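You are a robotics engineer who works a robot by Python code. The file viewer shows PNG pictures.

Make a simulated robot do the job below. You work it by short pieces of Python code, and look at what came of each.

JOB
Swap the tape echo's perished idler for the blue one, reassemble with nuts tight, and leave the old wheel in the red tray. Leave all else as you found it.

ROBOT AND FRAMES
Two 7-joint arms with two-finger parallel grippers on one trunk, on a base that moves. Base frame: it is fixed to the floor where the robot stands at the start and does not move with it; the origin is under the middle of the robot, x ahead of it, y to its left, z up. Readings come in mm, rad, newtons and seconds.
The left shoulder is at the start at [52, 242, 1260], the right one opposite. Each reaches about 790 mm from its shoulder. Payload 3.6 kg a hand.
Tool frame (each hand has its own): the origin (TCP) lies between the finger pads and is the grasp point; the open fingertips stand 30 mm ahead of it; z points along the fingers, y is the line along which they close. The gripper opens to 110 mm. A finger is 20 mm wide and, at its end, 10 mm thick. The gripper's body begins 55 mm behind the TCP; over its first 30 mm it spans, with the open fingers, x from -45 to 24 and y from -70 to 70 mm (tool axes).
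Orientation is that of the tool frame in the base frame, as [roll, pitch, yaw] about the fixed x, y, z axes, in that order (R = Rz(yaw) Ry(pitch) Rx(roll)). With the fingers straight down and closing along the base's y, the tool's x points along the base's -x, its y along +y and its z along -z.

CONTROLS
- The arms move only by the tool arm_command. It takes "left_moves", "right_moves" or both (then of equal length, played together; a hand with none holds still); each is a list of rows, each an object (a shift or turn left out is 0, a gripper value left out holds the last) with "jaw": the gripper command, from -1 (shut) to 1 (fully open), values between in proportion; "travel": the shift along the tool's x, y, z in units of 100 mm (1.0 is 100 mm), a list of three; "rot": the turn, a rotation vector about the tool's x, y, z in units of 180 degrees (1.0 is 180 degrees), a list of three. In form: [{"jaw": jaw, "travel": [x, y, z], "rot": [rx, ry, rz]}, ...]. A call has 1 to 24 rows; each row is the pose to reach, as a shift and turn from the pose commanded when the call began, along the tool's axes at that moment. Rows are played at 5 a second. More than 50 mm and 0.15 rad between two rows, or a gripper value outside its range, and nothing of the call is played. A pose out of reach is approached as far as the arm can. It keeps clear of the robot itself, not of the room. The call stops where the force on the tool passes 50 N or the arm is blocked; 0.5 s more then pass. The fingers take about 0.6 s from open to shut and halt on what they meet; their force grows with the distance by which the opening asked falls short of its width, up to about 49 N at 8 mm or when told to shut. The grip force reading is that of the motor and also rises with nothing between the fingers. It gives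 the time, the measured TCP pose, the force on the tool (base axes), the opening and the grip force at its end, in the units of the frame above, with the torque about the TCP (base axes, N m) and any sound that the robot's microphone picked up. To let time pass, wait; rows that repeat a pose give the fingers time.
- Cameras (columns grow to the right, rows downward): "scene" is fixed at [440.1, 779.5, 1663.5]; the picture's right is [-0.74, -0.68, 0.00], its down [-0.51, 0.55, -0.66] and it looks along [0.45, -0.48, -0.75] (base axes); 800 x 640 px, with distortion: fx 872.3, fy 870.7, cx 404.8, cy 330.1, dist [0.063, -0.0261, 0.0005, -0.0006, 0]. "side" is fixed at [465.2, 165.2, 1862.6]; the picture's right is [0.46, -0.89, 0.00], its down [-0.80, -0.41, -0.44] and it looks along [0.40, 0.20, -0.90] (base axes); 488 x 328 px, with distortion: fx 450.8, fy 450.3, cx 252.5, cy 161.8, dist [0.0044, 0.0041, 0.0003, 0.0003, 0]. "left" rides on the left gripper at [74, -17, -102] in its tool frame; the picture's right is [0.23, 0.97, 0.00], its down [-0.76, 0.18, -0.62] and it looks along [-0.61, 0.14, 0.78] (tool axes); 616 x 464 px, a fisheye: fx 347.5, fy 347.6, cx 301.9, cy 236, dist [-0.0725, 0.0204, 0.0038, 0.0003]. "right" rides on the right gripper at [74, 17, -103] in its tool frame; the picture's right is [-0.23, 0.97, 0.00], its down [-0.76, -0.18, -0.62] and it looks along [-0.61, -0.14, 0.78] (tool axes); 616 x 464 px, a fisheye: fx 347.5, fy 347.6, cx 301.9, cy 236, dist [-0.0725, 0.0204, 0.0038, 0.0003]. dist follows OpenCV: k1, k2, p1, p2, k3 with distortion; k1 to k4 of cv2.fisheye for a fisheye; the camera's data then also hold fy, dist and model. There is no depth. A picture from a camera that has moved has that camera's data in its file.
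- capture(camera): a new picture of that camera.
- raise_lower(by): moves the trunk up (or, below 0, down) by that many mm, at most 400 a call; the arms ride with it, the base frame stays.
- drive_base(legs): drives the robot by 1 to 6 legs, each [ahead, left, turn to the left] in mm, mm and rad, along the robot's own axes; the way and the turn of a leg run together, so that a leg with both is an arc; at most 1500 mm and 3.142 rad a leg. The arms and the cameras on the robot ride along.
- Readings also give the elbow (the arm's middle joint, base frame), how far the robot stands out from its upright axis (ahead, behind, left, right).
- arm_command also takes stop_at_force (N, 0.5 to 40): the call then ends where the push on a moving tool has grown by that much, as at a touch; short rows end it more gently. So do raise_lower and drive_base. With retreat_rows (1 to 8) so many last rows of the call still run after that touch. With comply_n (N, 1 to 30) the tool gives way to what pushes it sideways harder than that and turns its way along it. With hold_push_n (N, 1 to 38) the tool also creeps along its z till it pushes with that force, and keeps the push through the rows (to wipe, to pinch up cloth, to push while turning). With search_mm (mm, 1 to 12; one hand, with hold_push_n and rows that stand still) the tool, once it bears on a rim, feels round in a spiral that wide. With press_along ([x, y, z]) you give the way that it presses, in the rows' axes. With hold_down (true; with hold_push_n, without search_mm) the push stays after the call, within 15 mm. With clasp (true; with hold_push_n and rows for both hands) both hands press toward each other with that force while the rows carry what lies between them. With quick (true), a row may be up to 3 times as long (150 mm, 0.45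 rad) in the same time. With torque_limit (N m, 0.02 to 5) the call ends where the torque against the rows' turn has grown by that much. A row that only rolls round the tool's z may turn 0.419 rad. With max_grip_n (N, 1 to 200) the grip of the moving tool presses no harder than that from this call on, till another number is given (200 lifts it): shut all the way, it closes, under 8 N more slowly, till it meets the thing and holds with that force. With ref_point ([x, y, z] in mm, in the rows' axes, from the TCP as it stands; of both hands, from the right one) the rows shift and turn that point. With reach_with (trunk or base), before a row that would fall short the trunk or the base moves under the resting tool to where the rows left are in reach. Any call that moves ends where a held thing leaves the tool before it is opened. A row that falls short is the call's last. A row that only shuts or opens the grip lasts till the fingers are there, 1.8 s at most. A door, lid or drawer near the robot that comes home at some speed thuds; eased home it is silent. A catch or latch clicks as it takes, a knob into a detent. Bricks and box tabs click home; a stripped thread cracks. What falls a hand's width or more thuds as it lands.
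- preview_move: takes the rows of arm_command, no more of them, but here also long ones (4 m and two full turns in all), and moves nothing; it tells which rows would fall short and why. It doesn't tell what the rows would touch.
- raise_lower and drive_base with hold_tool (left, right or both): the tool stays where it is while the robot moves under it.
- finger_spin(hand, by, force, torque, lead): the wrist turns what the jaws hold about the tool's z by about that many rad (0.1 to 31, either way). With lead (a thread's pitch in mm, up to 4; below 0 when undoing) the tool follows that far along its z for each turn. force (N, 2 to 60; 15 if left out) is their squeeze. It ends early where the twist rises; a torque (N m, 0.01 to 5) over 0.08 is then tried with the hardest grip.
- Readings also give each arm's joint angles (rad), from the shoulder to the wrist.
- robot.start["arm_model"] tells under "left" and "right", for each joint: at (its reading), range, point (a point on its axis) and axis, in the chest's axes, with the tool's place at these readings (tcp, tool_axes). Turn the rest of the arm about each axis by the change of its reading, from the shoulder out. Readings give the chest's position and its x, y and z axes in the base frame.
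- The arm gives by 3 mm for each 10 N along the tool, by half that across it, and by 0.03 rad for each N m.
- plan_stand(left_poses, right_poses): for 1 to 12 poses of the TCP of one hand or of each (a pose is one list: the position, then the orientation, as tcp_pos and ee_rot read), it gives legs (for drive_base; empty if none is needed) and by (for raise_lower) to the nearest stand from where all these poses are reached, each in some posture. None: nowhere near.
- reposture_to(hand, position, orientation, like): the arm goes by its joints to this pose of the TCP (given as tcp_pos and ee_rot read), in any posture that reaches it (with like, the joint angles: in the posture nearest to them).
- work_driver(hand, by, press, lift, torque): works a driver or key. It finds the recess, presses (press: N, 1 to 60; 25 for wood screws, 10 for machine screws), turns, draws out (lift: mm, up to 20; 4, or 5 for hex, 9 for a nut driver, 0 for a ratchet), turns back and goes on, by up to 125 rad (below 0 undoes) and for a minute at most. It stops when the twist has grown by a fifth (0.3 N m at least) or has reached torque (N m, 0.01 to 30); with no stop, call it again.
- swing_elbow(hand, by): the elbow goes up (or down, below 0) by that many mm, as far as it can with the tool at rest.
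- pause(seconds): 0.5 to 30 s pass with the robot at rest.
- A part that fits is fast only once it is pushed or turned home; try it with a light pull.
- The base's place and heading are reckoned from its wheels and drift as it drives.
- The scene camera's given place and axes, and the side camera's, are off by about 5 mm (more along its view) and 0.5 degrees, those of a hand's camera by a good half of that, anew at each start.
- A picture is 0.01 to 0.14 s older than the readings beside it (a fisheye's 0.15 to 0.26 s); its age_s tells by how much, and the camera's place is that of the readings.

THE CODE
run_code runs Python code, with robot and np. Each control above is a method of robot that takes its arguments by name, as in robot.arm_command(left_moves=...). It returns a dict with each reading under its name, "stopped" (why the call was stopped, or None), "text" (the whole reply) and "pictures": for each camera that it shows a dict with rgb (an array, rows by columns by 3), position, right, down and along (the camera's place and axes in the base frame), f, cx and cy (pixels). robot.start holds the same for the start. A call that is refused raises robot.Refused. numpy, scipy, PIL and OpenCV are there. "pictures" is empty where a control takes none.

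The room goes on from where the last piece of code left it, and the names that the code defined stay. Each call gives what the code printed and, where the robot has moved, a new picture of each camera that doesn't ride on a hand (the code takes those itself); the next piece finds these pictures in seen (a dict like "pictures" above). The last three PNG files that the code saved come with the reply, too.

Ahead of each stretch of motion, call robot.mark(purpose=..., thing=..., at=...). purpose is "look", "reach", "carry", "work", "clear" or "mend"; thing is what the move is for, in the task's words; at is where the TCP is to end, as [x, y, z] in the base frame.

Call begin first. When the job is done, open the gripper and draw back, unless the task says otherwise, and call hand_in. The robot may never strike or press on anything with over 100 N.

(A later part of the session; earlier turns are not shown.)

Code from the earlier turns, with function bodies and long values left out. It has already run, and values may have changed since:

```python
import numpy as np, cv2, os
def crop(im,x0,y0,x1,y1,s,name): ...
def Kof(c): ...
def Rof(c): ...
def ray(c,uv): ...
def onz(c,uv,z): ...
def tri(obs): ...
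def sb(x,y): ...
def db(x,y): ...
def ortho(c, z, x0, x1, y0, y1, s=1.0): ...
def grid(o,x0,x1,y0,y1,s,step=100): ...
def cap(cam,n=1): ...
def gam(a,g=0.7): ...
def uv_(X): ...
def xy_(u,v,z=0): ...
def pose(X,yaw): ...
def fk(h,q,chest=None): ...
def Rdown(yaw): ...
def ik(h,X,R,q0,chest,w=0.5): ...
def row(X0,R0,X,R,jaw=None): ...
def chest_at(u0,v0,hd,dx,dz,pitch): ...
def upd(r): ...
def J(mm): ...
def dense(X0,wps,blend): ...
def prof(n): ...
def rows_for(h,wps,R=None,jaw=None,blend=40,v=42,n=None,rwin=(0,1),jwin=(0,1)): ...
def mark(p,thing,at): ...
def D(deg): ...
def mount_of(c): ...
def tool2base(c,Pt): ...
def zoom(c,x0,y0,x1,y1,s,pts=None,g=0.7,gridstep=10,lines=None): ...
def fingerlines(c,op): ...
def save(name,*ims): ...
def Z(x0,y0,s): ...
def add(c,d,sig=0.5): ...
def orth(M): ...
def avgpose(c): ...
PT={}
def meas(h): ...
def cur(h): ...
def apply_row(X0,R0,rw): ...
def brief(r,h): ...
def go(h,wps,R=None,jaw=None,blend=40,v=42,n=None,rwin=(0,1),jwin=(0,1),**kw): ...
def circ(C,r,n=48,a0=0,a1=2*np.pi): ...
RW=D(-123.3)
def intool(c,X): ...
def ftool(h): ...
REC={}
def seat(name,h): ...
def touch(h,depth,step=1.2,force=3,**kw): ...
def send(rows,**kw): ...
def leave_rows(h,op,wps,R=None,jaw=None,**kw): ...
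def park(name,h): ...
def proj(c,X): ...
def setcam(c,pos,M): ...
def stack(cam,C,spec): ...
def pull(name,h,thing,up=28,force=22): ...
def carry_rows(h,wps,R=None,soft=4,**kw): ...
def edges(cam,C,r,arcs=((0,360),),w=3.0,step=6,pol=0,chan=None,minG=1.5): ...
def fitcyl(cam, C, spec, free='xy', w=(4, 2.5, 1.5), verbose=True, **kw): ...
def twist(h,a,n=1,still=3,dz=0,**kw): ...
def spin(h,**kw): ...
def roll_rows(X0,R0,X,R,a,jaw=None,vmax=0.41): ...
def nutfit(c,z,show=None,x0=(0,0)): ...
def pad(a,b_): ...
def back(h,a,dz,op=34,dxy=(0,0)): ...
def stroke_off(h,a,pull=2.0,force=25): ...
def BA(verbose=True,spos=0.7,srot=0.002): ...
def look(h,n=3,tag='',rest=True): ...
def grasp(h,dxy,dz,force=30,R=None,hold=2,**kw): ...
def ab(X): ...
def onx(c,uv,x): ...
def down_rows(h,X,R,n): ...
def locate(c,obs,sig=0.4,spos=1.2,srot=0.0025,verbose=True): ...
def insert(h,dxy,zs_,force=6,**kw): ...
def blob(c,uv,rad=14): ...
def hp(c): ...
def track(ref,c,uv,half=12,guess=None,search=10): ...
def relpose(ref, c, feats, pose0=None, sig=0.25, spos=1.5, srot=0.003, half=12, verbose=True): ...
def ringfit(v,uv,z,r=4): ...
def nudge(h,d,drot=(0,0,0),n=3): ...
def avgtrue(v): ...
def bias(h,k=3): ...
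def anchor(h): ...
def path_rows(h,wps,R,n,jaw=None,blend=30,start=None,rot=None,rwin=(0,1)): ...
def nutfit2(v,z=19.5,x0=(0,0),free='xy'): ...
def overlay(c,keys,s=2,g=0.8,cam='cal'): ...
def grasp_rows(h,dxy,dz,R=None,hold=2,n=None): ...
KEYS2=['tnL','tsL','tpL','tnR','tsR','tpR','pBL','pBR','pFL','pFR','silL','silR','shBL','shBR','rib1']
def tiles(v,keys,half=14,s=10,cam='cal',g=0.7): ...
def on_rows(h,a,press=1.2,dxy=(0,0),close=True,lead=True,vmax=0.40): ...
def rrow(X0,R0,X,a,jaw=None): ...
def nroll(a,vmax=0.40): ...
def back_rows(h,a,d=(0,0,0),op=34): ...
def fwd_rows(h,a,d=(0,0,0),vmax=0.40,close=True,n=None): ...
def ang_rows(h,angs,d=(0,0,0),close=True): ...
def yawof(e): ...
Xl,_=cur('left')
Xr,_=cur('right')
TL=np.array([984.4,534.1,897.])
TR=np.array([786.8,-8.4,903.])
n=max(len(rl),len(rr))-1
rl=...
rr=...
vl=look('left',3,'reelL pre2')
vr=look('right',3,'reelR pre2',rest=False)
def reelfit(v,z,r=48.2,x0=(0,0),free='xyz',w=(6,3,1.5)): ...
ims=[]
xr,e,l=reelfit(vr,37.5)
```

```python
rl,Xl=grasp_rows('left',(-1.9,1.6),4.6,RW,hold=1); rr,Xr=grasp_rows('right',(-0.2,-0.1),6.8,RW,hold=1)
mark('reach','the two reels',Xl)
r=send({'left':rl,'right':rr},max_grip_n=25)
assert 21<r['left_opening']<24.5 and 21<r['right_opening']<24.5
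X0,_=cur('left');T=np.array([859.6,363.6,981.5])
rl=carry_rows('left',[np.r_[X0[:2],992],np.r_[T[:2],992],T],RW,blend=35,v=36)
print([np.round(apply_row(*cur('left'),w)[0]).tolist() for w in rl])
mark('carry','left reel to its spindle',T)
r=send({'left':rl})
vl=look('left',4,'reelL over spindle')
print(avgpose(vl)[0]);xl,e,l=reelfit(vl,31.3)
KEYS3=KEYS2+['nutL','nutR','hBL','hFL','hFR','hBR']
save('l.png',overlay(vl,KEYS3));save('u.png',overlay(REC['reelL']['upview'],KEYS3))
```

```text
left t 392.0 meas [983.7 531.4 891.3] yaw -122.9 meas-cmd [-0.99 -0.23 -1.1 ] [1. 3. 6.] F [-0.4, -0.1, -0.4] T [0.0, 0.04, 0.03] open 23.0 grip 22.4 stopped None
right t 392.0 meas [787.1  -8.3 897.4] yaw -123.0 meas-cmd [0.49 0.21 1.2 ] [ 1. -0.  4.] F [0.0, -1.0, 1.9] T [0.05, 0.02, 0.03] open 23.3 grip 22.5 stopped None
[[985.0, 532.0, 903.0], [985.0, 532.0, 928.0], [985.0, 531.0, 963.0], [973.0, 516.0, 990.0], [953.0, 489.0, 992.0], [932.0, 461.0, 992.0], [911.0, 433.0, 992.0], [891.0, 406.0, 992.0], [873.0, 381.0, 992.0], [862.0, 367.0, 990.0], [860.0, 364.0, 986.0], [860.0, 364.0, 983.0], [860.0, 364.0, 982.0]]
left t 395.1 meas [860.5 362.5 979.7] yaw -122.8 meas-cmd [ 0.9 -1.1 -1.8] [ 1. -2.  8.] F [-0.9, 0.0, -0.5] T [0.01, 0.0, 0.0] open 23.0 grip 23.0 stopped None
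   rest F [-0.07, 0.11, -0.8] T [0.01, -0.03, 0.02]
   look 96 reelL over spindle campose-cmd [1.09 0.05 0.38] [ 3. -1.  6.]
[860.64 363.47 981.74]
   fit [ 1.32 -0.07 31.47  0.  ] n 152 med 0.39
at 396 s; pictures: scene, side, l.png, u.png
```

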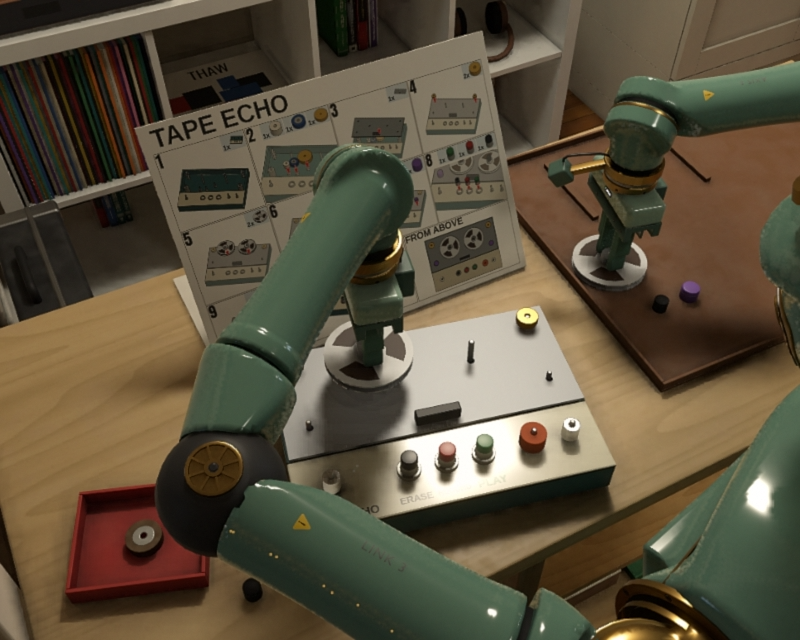

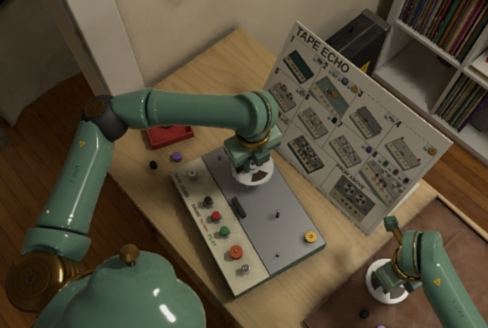

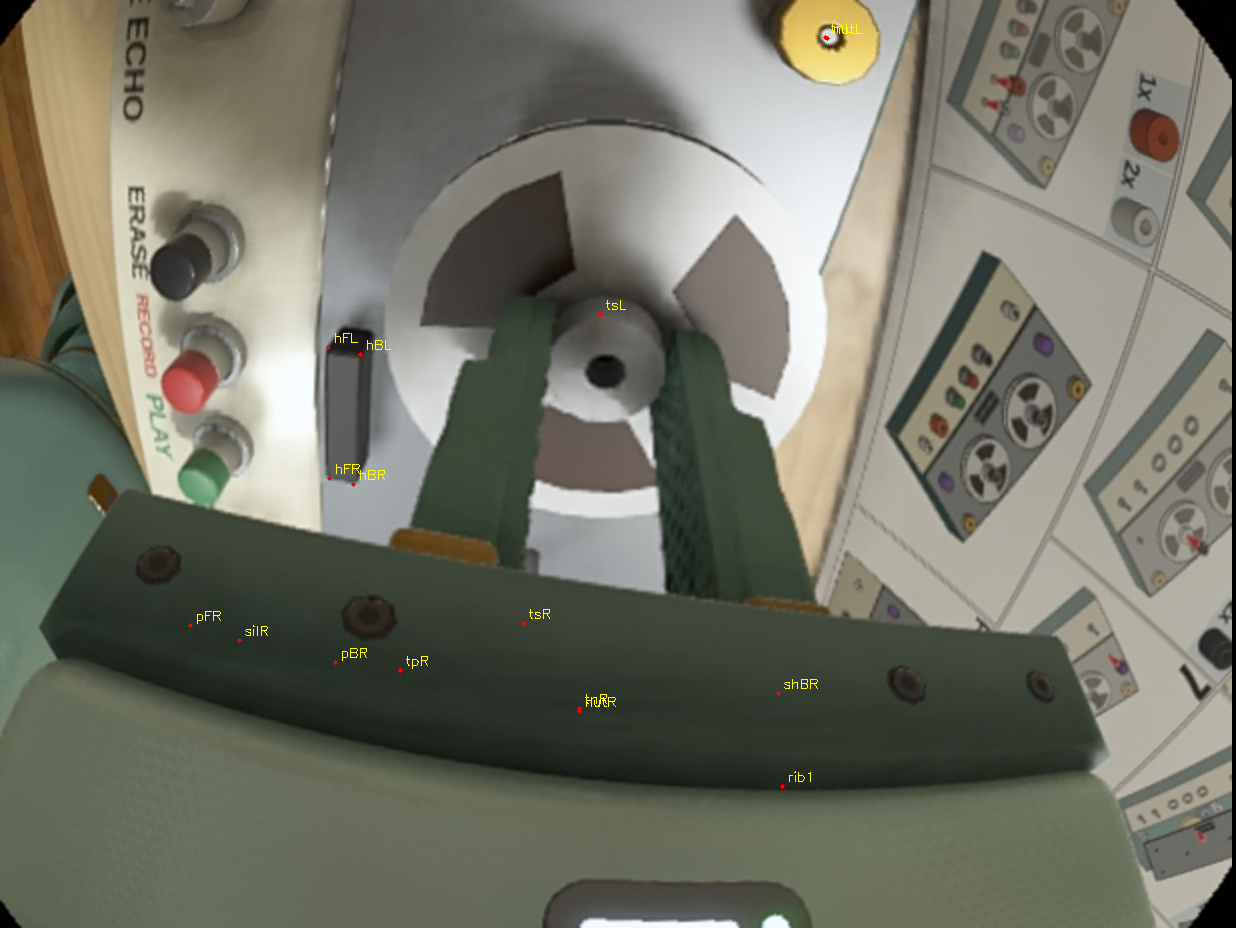

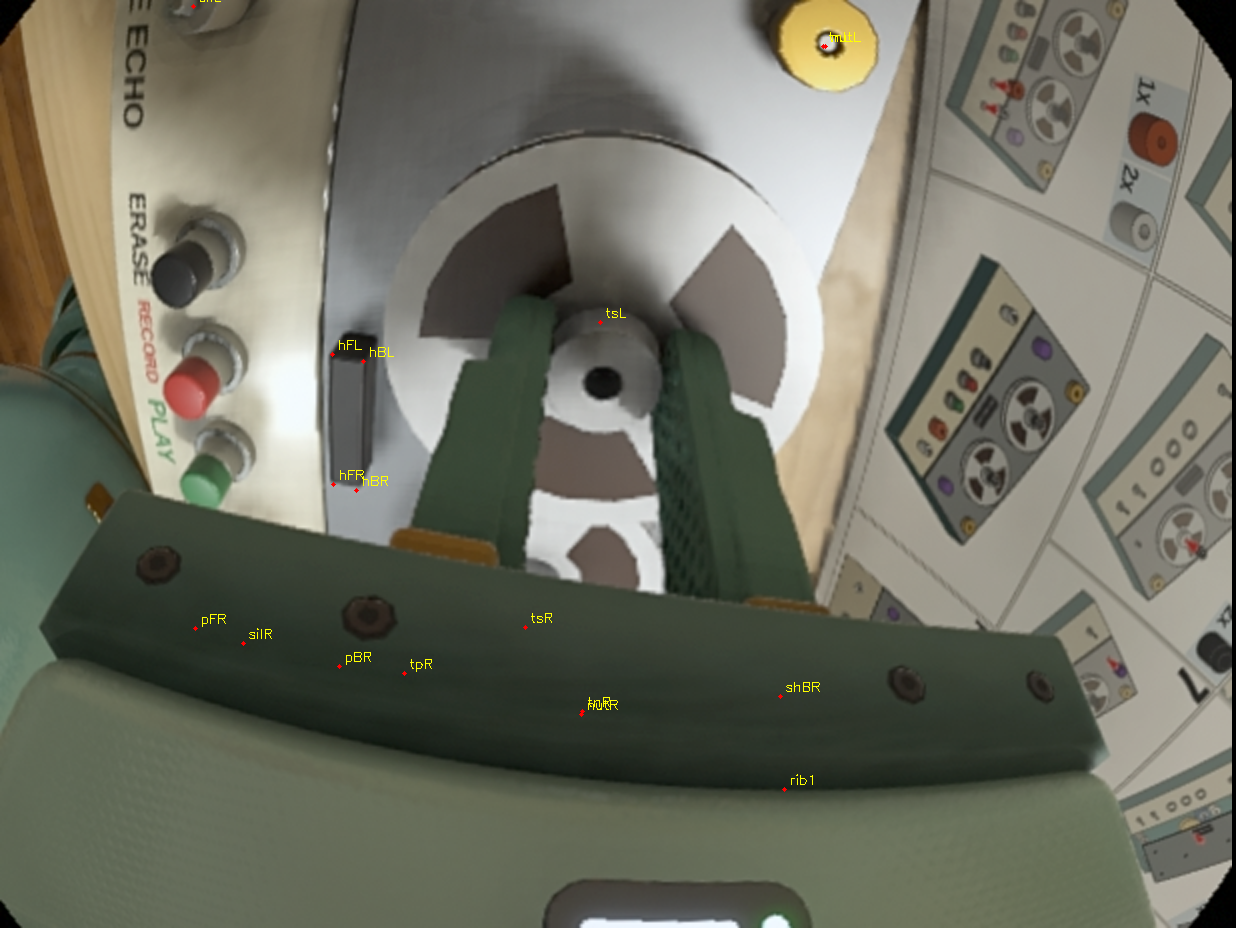

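```python
save('l.png',*tiles(vl,['tnL','hBL','hFL','hBR','hFR'],half=12))
save('m.png',*tiles(REC['reelL']['upview'],['tnL','hBL','hFL','hBR','hFR'],half=12))
```

```text
tnL [412.2  18.4] (400, 6)
hBL [179.7 176.8] (168, 165)
hFL [163.9 173. ] (152, 161)
hBR [176.1 241.9] (164, 230)
hFR [164.4 238.9] (152, 227)
tnL [411.   22.6] (399, 11)
hBL [181.3 180.3] (169, 168)
hFL [165.6 176.6] (154, 165)
hBR [177.9 244.6] (166, 233)
hFR [166.3 241.7] (154, 230)
at 396 s; pictures: l.png, m.png
```

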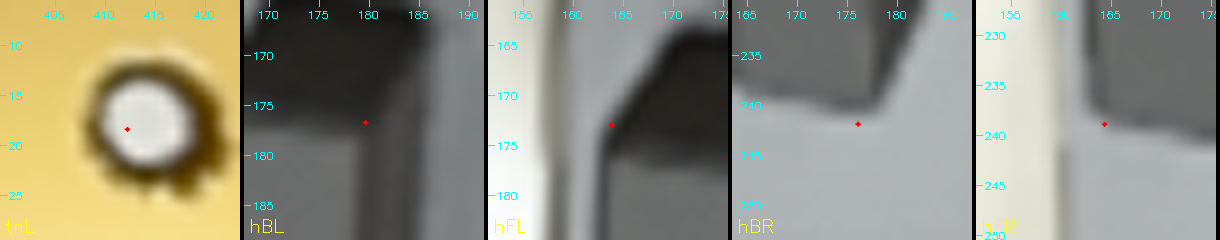

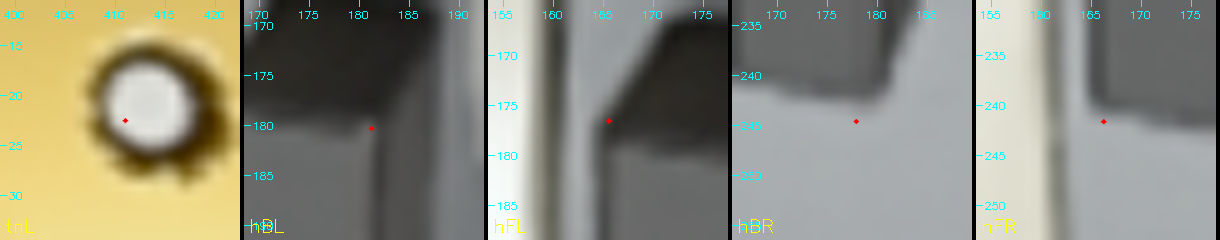

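```python
X,R=locate(vl,{'tnL':(413.9,17.8),'hBR':(176.6,240.8),'hFR':(163.2,238.6),'hBL':(179.2,178.2),'hFL':(163.5,176.3)},sig=0.8)
hole=X+R@np.array([1.32,-0.07,42]);print('hole',hole,'to spindle',PT['tsL']-hole)
sv=REC['reelL']['seatview']
save('l.png',*tiles(sv,['tnL','tsL','hBL','hBR','hFR'],half=12))
```

```text
locate [860.44 363.42 980.73] shift [-0.2  -0.06 -1.01 -0.98  0.67  0.09] tilt [0.4 1.1] res {'tnL': [-0.6, 0.4], 'hBR': [-0.7, 1.8], 'hFR': [0.9, 1.0], 'hBL': [0.2, -0.9], 'hFL': [0.0, -2.8]}
hole [861.12 364.61 938.73] to spindle [-0.97  0.01 -5.95]
tnL [442.9  28.6] (431, 17)
tsL [301.2 207.2] (289, 195)
hBL [159.2 221.8] (147, 210)
hBR [161.5 289.4] (149, 277)
hFR [148.3 285.8] (136, 274)
at 396 s; pictures: l.png
```

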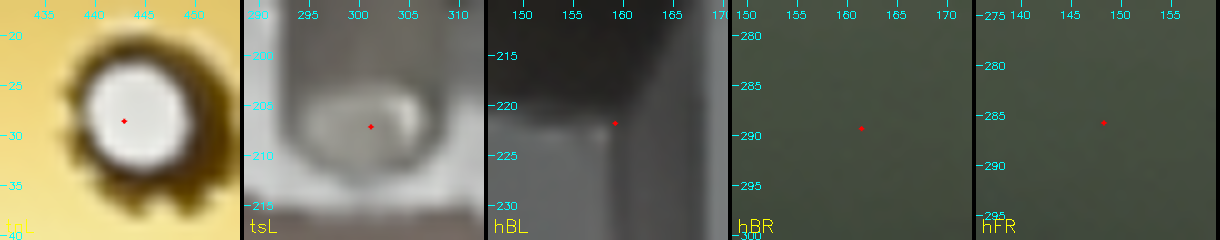

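```python
X0,R0=cur('left')
mark('carry','left reel onto its spindle',X0+[-0.9,0,-39])
r=insert('left',(-0.9,0.0),[2,4,5.7,7.2,8.7,10.5,13,17,22,27,31,34,36,37.5,38.5,39.5,40.5,41.5],force=5)
print('cmd',cur('left')[0])
vl=look('left',3,'reelL seated')
print(avgpose(vl)[0]);xl,e,l=reelfit(vl,31.4,x0=(1.3,0))
save('l.png',zoom(vl,170,50,470,280,2,lines=l,gridstep=0),zoom(sv,170,50,470,280,2,gridstep=0))
```

```text
left t 399.9 meas [859.5 365.5 942.9] yaw -122.8 meas-cmd [0.8 1.9 0. ] [ 0. -3.  8.] F [1.1, -2.5, -1.1] T [-0.07, -0.04, 0.05] open 23.0 grip 22.5 stopped stopped in row 18 (left hand): the force on the tool changed by as much as was asked; the commanded pose now lies on the row's line, as far along as the tool got
   >> stopped in row 18 (left hand): the force on the tool changed by as much as was asked; the commanded pose now lies on the row's line, as far along as the tool got
cmd [858.7 363.6 942.9]
   rest F [1.24, -2.21, -0.81] T [-0.05, 0.0, -0.03]
   look 97 reelL seated campose-cmd [0.04 0.09 1.2 ] [2. 0. 7.]
[859.12 364.6  943.5 ]
   fit [ 1.08 -0.2  32.5   0.  ] n 107 med 0.35
at 400 s; pictures: scene, side, l.png
```

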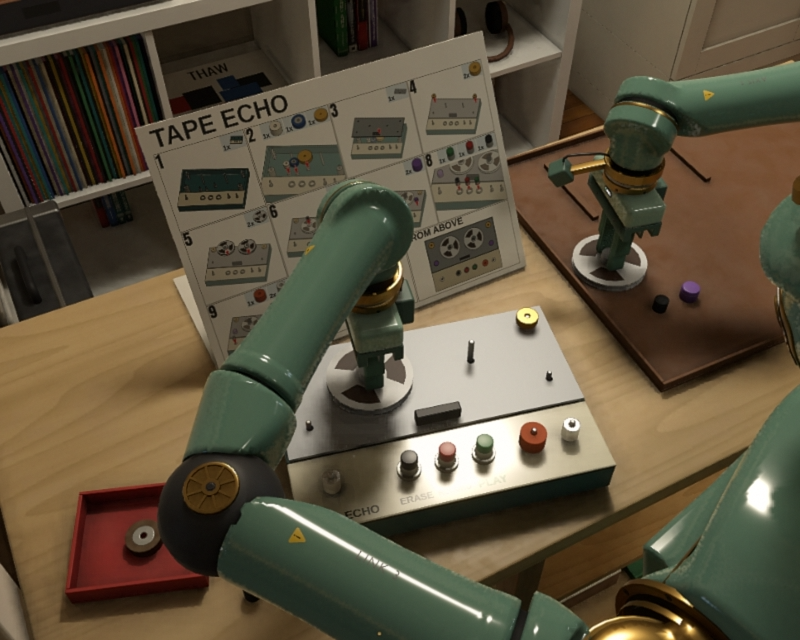

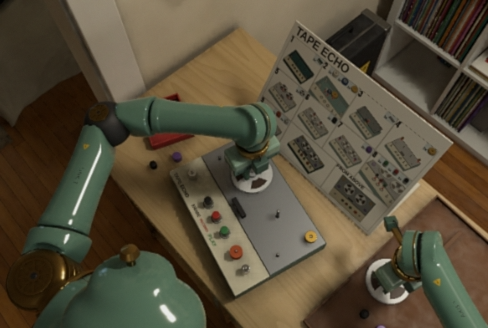

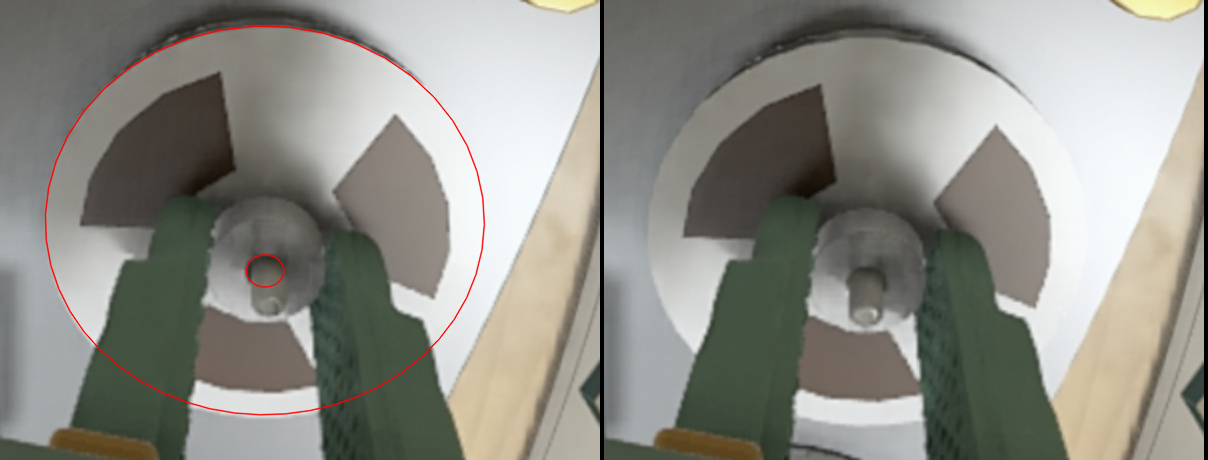

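```python
anchor('left')
Xl,_=cur('left');Xr,_=cur('right')
TL=np.array([789.1,605.4,890.]);TR=np.array([796.6,267.8,982.])
rr=carry_rows('right',[np.r_[Xr[:2],992],np.r_[TR[:2],992],TR],RW,blend=35,v=36)
rl=leave_rows('left',36,[np.r_[Xl[:2],985],np.r_[TL[:2],972],TL],RW,blend=28,v=38,n=len(rr)-1)
if len(rl)>len(rr): rr=carry_rows('right',[np.r_[Xr[:2],992],np.r_[TR[:2],992],TR],RW,blend=35,v=36,n=len(rl)-2)
print(len(rl),len(rr))
for h,rs in(('left',rl),('right',rr)):
    X0,R0=cur(h);print([np.round(apply_row(X0,R0,w)[0]).tolist() for w in rs])
print(robot.preview_move(left_moves=rl,right_moves=rr)['text'])
mark('carry','right reel to its spindle (left hand goes for the left cap)',TR)
r=send({'left':rl,'right':rr})
vr=look('right',4,'reelR over spindle'); vl=look('left',4,'capL pre2',rest=False)
print(avgpose(vl)[0],avgpose(vr)[0]);xr,e,l=reelfit(vr,31.9)
save('r.png',overlay(vr,KEYS3));save('l.png',zoom(vl,0,0,616,464,1,g=.8,gridstep=0),zoom(vl,255,140,350,230,5,g=.6))
```

```text
15 15
[[859.0, 365.0, 943.0], [859.0, 365.0, 953.0], [858.0, 369.0, 974.0], [850.0, 395.0, 983.0], [842.0, 424.0, 982.0], [833.0, 453.0, 980.0], [825.0, 482.0, 979.0], [816.0, 511.0, 977.0], [808.0, 541.0, 976.0], [799.0, 570.0, 974.0], [791.0, 597.0, 967.0], [789.0, 605.0, 939.0], [789.0, 605.0, 912.0], [789.0, 605.0, 896.0], [789.0, 605.0, 890.0]]
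[[787.0, -9.0, 907.0], [787.0, -9.0, 932.0], [787.0, -8.0, 966.0], [787.0, 12.0, 990.0], [789.0, 46.0, 992.0], [790.0, 80.0, 992.0], [791.0, 114.0, 992.0], [792.0, 148.0, 992.0], [794.0, 182.0, 992.0], [795.0, 216.0, 992.0], [796.0, 246.0, 992.0], [796.0, 264.0, 990.0], [797.0, 268.0, 986.0], [797.0, 268.0, 984.0], [797.0, 268.0, 982.0]]
every row is in reach
left t 404.0 meas [789.5 604.9 885.8] yaw -123.5 meas-cmd [ 0.4 -0.5 -4.2] [-6. -2. -4.] F [1.0, -0.1, 0.8] T [-0.01, 0.02, 0.01] open 36.3 grip 0.2 stopped None
right t 404.0 meas [795.5 268.9 983.4] yaw -123.0 meas-cmd [-1.1  1.1  1.4] [-1.  1.  4.] F [0.0, -0.1, -1.6] T [0.02, -0.03, 0.0] open 23.3 grip 22.7 stopped None
   rest F [-0.1, -0.27, -0.79] T [0.01, 0.0, 0.04]
   look 98 reelR over spindle campose-cmd [-0.69  1.12 -0.24] [1. 2. 5.]
   look 99 capL pre2 campose-cmd [ 1.16 -0.79 -0.66] [-4. -0. -2.]
[789.93 604.71 887.62] [795.71 268.91 982.63]
   fit [-1.25  0.04 32.64  0.  ] n 128 med 0.19
at 405 s; pictures: scene, side, r.png, l.png
```

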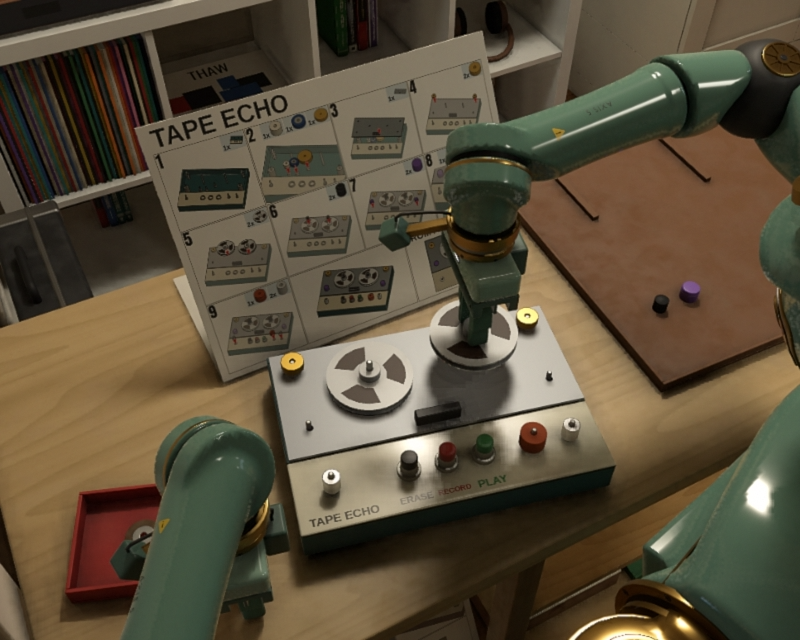

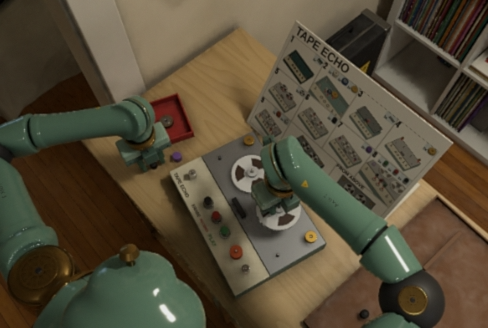

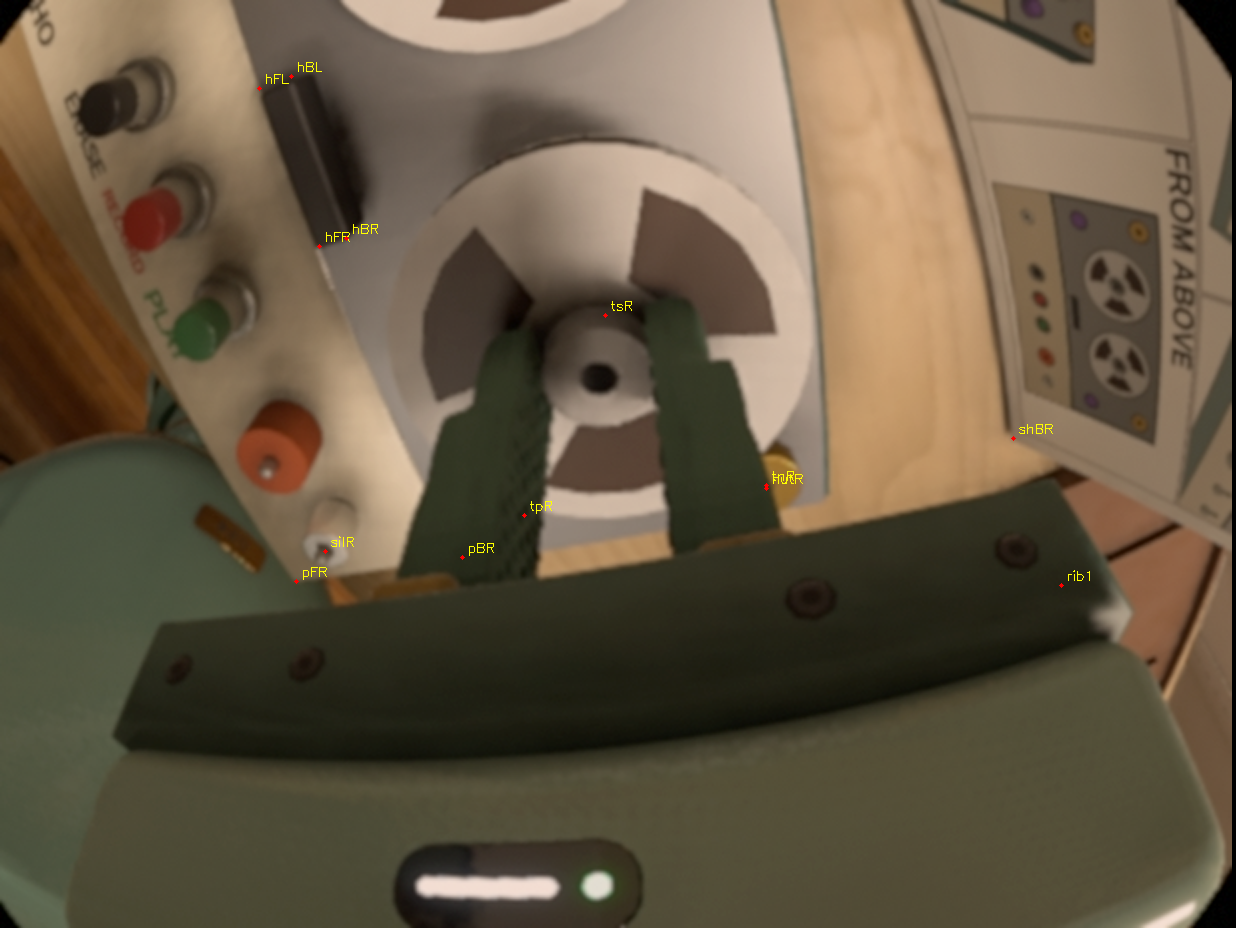

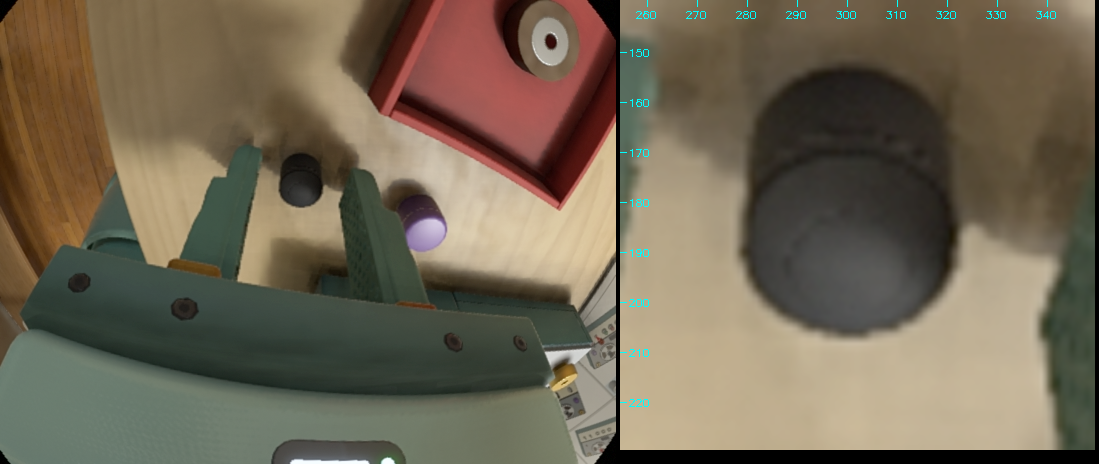

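```python
sv=REC['reelR']['seatview']
save('r.png',*tiles(vr,['hFL','hFR','hBR','silR','pFR'],half=12))
save('s.png',zoom(sv,0,0,616,464,2,g=.7,gridstep=40))
for z in(31.5,32,32.6): reelfit(vr,z,x0=(-1,0),free='xy')
reelfit(sv,31.5,free='xy');reelfit(REC['reelR']['upview'],31.5,free='xy')
```

```text
hFL [129.5  43.8] (117, 32)
hFR [159.5 122.7] (147, 111)
hBR [172.6 118.9] (161, 107)
silR [162.5 275.1] (150, 263)
pFR [147.7 290.5] (136, 278)
   fit [-0.6   0.19 31.5   0.  ] n 118 med 0.14
   fit [-0.91  0.11 32.    0.  ] n 122 med 0.16
   fit [-1.23  0.04 32.6   0.  ] n 128 med 0.19
   fit [-0.01 -0.24 31.5   0.  ] n 81 med 0.27
   fit [ 0.31  0.16 31.5   0.  ] n 118 med 0.10
at 405 s; pictures: r.png, s.png
```

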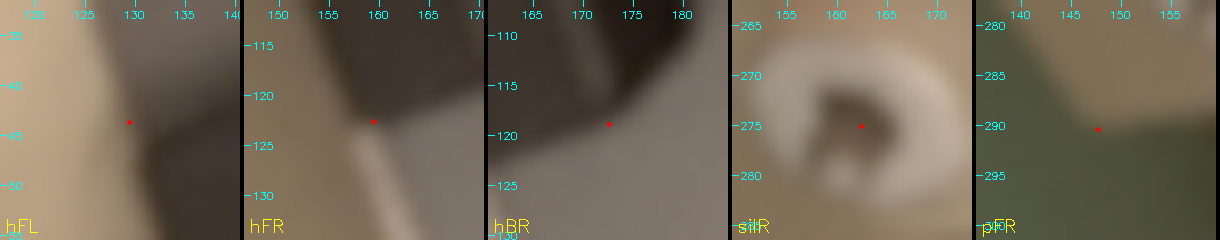

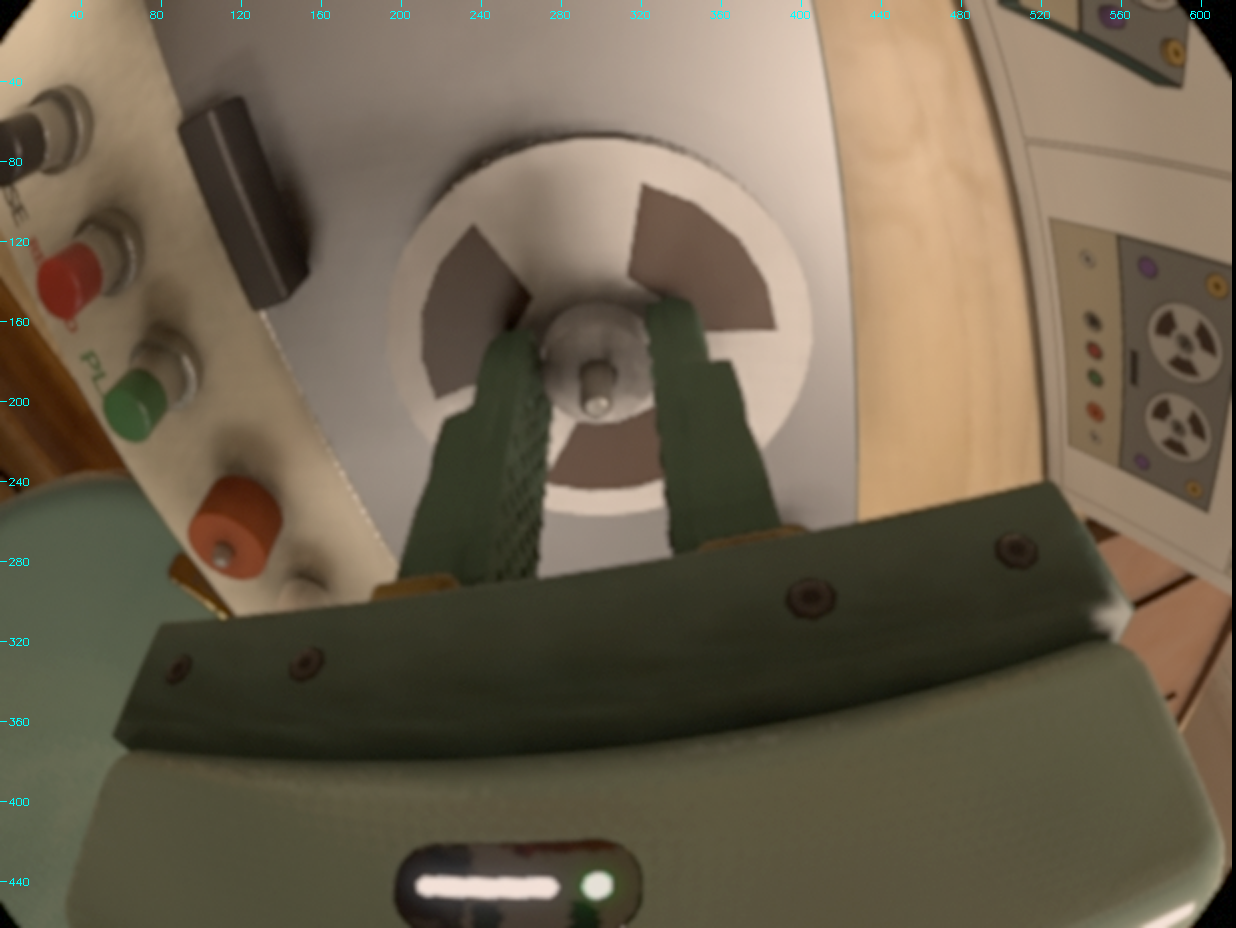

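```python
X,R=locate(vr,{'hFL':(130,46),'hFR':(157.7,123.4),'hBR':(173,118.6),'silR':(162,274.3),'pFR':(146.6,290.6)},sig=0.8)
hole=X+R@np.array([-0.8,0.1,42.5]);d=PT['tsR']-hole;print('hole',hole,'to spindle',d)
assert np.linalg.norm(d[:2])<3
X0,R0=cur('right')
mark('carry','right reel onto its spindle',X0+[d[0],d[1],-39])
r=insert('right',d[:2],[2,4,5.7,7.2,8.7,10.5,13,17,22,27,31,34,36,37.5,38.7,39.7,40.7,41.7,42.7],force=5)
print('cmd',cur('right')[0])
vr=look('right',3,'reelR seated')
print(avgpose(vr)[0])
save('r.png',zoom(vr,170,50,470,280,2,gridstep=0),zoom(sv,170,50,470,280,2,gridstep=0))
```

```text
locate [796.65 268.82 983.55] shift [ 0.94 -0.09  0.92  0.25 -0.66  0.89] tilt [-1.   0.7] res {'hFL': [-0.7, -1.3], 'hFR': [1.4, -0.2], 'hBR': [-0.8, 0.9], 'silR': [0.0, 0.6], 'pFR': [0.7, -0.4]}
hole [796.25 268.13 941.05] to spindle [ 0.62 -0.28 -8.31]
right t 408.5 meas [796.3 268.4 942.3] yaw -123.0 meas-cmd [-0.92  0.88  3.  ] [2. 2. 4.] F [-0.7, 1.8, 0.0] T [0.05, -0.01, 0.02] open 23.3 grip 22.9 stopped None
cmd [797.22 267.52 939.3 ]
   rest F [0.3, 2.14, 0.97] T [0.03, -0.04, -0.02]
   look 100 reelR seated campose-cmd [0.63 0.93 4.17] [3. 2. 4.]
[797.08 268.43 942.89]
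at 409 s; pictures: scene, side, r.png
```

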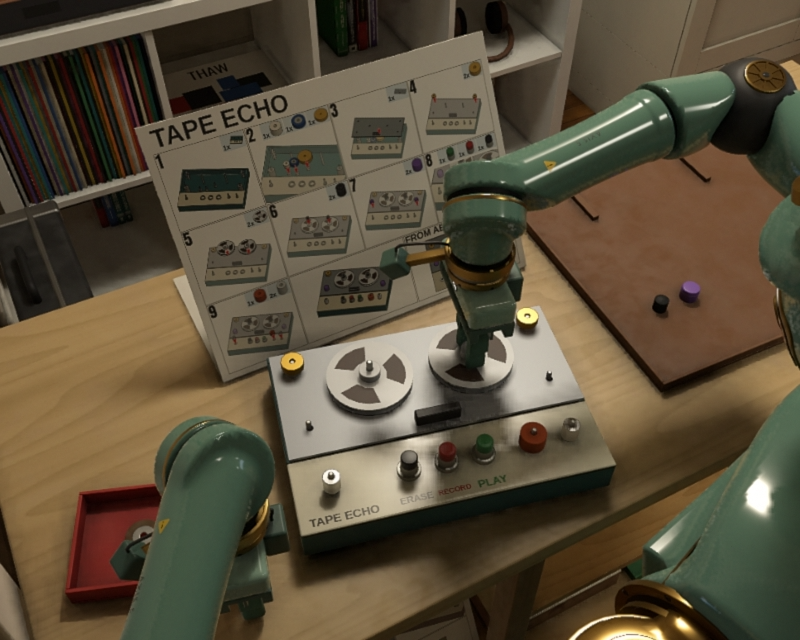

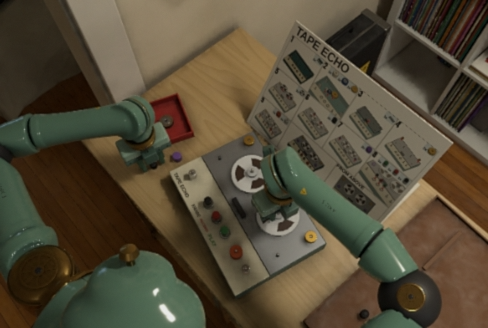

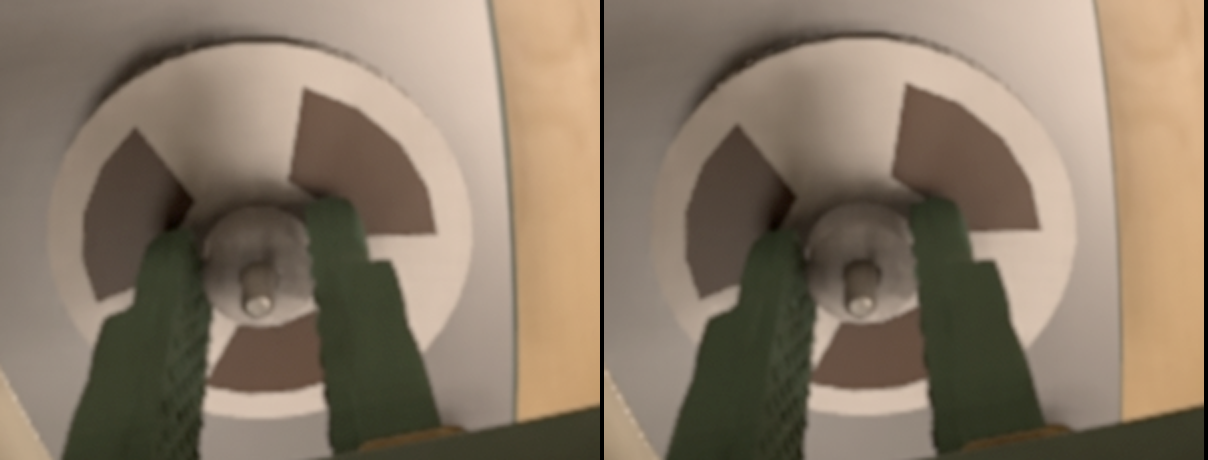

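```python
def capfit(v,z,x0=(0,0),free='xy',r=8.5,H=15.7,w=(5,2.5,1.5)):
    return fitcyl(v['tool'],[x0[0],x0[1],z],[(0,r,((85,275),),1),(H,r,((-75,75),),1)],free,w=w,step=5)
vl=look('left',4,'capL pre3',rest=False)
ims=[]
for fr in('xy','xyz','xyzr'):
    x,e,l=capfit(vl,21.8,free=fr)
ims.append(zoom(vl,265,140,340,215,7,lines=l,pts=e,g=.6))
for k in('seatview','upview','parkview'):
    v=REC['capL'][k];x,e,l=capfit(v,16.5,free='xyz');ims.append(zoom(v,265,140,340,230,4,lines=l,g=.6))
save('l.png',*ims)
print(avgpose(vl))
save('m.png',zoom(REC['capL']['upview'],0,0,616,464,1,g=.7,gridstep=0),zoom(REC['capL']['seatview'],0,0,616,464,1,g=.7,gridstep=0))
```

```text
look 101 capL pre3 campose-cmd [ 1.14 -0.61 -0.73] [-4. -0. -2.]
   fit [-1.36 -0.29 21.8   0.  ] n 43 med 0.23
   fit [ 1.5  -0.89 17.56  0.  ] n 67 med 0.11
   fit [-0.5  -0.42 21.16  0.34] n 67 med 0.12
   fit [ 1.79 -0.68 12.23  0.  ] n 62 med 0.21
   fit [ 1.74 -0.56 12.53  0.  ] n 62 med 0.13
   fit [ 1.91 -0.67 12.18  0.  ] n 61 med 0.19
(array([789.92, 604.89, 887.53]), array([[ 0.55,  0.83,  0.  ],
       [ 0.83, -0.55, -0.01],
       [-0.  ,  0.  , -1.  ]]))
at 409 s; pictures: l.png, m.png
```

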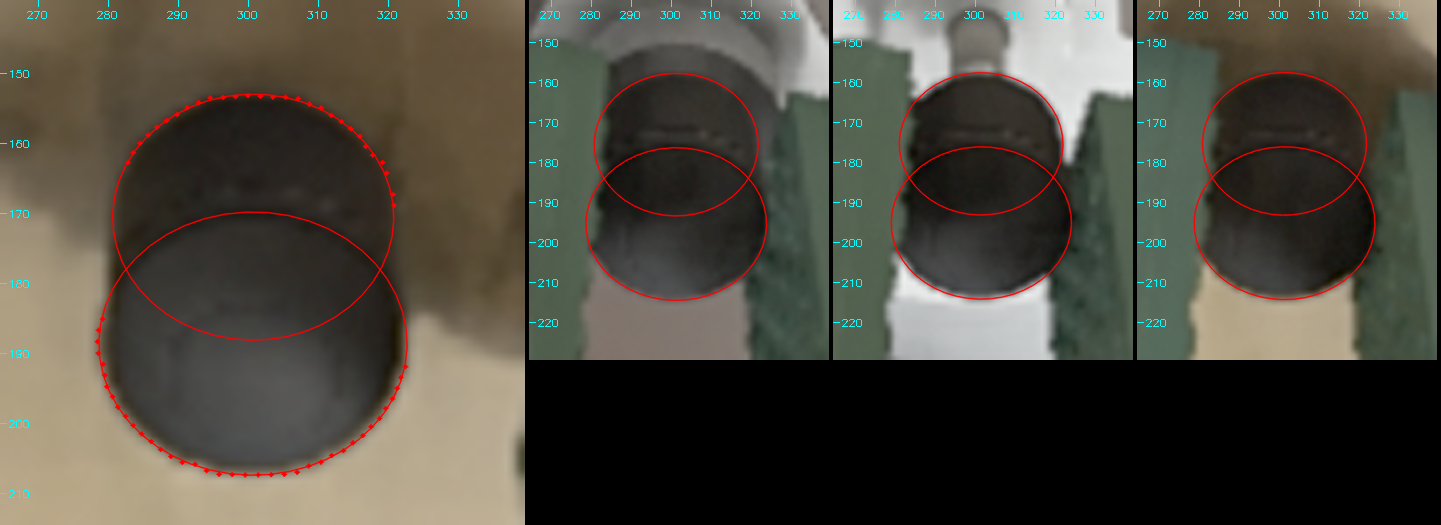

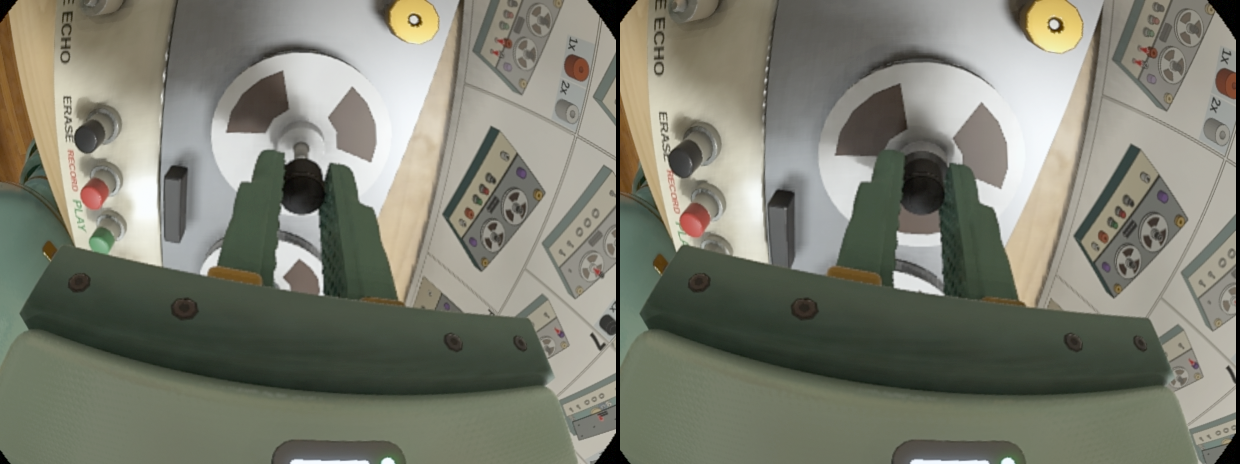

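```python
rl,Xl=grasp_rows('left',(-0.4,-0.4),3.2,RW,hold=1)
mark('reach','left black cap',Xl)
r=send({'left':rl},max_grip_n=40)
assert 15<r['left_opening']<19
anchor('right')
Xl,_=cur('left');Xr,_=cur('right')
TL=np.array([859.7,365.0,987.]);TR=np.array([694.9,12.1,892.5])
fl=lambda n:carry_rows('left',[np.r_[Xl[:2],994],np.r_[TL[:2],994],TL],RW,blend=35,v=38,n=n)
fr=lambda n:leave_rows('right',36,[np.r_[Xr[:2],985],np.r_[TR[:2],972],TR],RW,blend=28,v=38,n=n)
n=max(len(fl(None)),len(fr(None)));rl=fl(n-2);rr=fr(n-1)
for h,rs in(('left',rl),('right',rr)):
    X0,R0=cur(h);print([np.round(apply_row(X0,R0,w)[0]).tolist() for w in rs])
print(robot.preview_move(left_moves=rl,right_moves=rr)['text'])
mark('carry','left black cap to its spindle (right hand goes for the right cap)',TL)
r=send({'left':rl,'right':rr})
vl=look('left',4,'capL over spindle'); vr=look('right',4,'capR pre2',rest=False)
print(avgpose(vl)[0],avgpose(vr)[0])
x,e,l=capfit(vl,18,r=8.85,free='xyz');x,e,l=capfit(vl,18,r=8.85,free='xy')
save('l.png',overlay(vl,KEYS3));save('z.png',zoom(vl,270,125,335,220,8,lines=l,g=.7,gridstep=5),zoom(vr,255,140,350,230,6,g=.6))
```

```text
left t 410.8 meas [788.9 605.9 883.2] yaw -123.4 meas-cmd [ 0.35  0.61 -3.6 ] [-6. -0. -2.] F [0.8, 0.0, 0.2] T [0.02, 0.0, -0.03] open 17.2 grip 34.3 stopped None
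[[789.0, 605.0, 898.0], [789.0, 605.0, 924.0], [789.0, 605.0, 960.0], [793.0, 590.0, 990.0], [803.0, 556.0, 994.0], [813.0, 522.0, 994.0], [823.0, 488.0, 994.0], [834.0, 453.0, 994.0], [844.0, 419.0, 994.0], [853.0, 389.0, 994.0], [858.0, 371.0, 993.0], [860.0, 365.0, 991.0], [860.0, 365.0, 989.0], [860.0, 365.0, 987.0]]
[[797.0, 268.0, 943.0], [797.0, 268.0, 954.0], [794.0, 262.0, 978.0], [782.0, 230.0, 983.0], [769.0, 197.0, 981.0], [756.0, 164.0, 980.0], [743.0, 132.0, 978.0], [729.0, 99.0, 976.0], [716.0, 66.0, 975.0], [703.0, 33.0, 973.0], [695.0, 12.0, 949.0], [695.0, 12.0, 918.0], [695.0, 12.0, 900.0], [695.0, 12.0, 892.0]]
every row is in reach
left t 414.0 meas [858.2 364.7 984.9] yaw -123.4 meas-cmd [-1.5 -0.3 -2.1] [-6. -0. -2.] F [0.1, 0.2, 0.6] T [0.01, 0.04, 0.01] open 17.2 grip 34.1 stopped None
right t 414.0 meas [694.3  11.2 890.2] yaw -123.0 meas-cmd [-0.6 -0.9 -2.3] [-2. -1.  4.] F [0.1, 0.1, -0.2] T [0.04, 0.02, -0.02] open 36.3 grip 0.0 stopped None
   rest F [-0.39, 0.01, -0.49] T [0.03, 0.0, -0.01]
   look 102 capL over spindle campose-cmd [-0.12  0.34 -0.81] [-4.  0. -1.]
   look 103 capR pre2 campose-cmd [ 0.24 -0.37 -3.86] [-2.  0.  6.]
[858.69 365.07 985.49] [694.67  12.12 889.72]
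   fit [-0.67 -0.04 17.89  0.  ] n 61 med 0.19
   fit [-0.73 -0.03 18.    0.  ] n 61 med 0.21
at 414 s; pictures: scene, side, l.png, z.png
```

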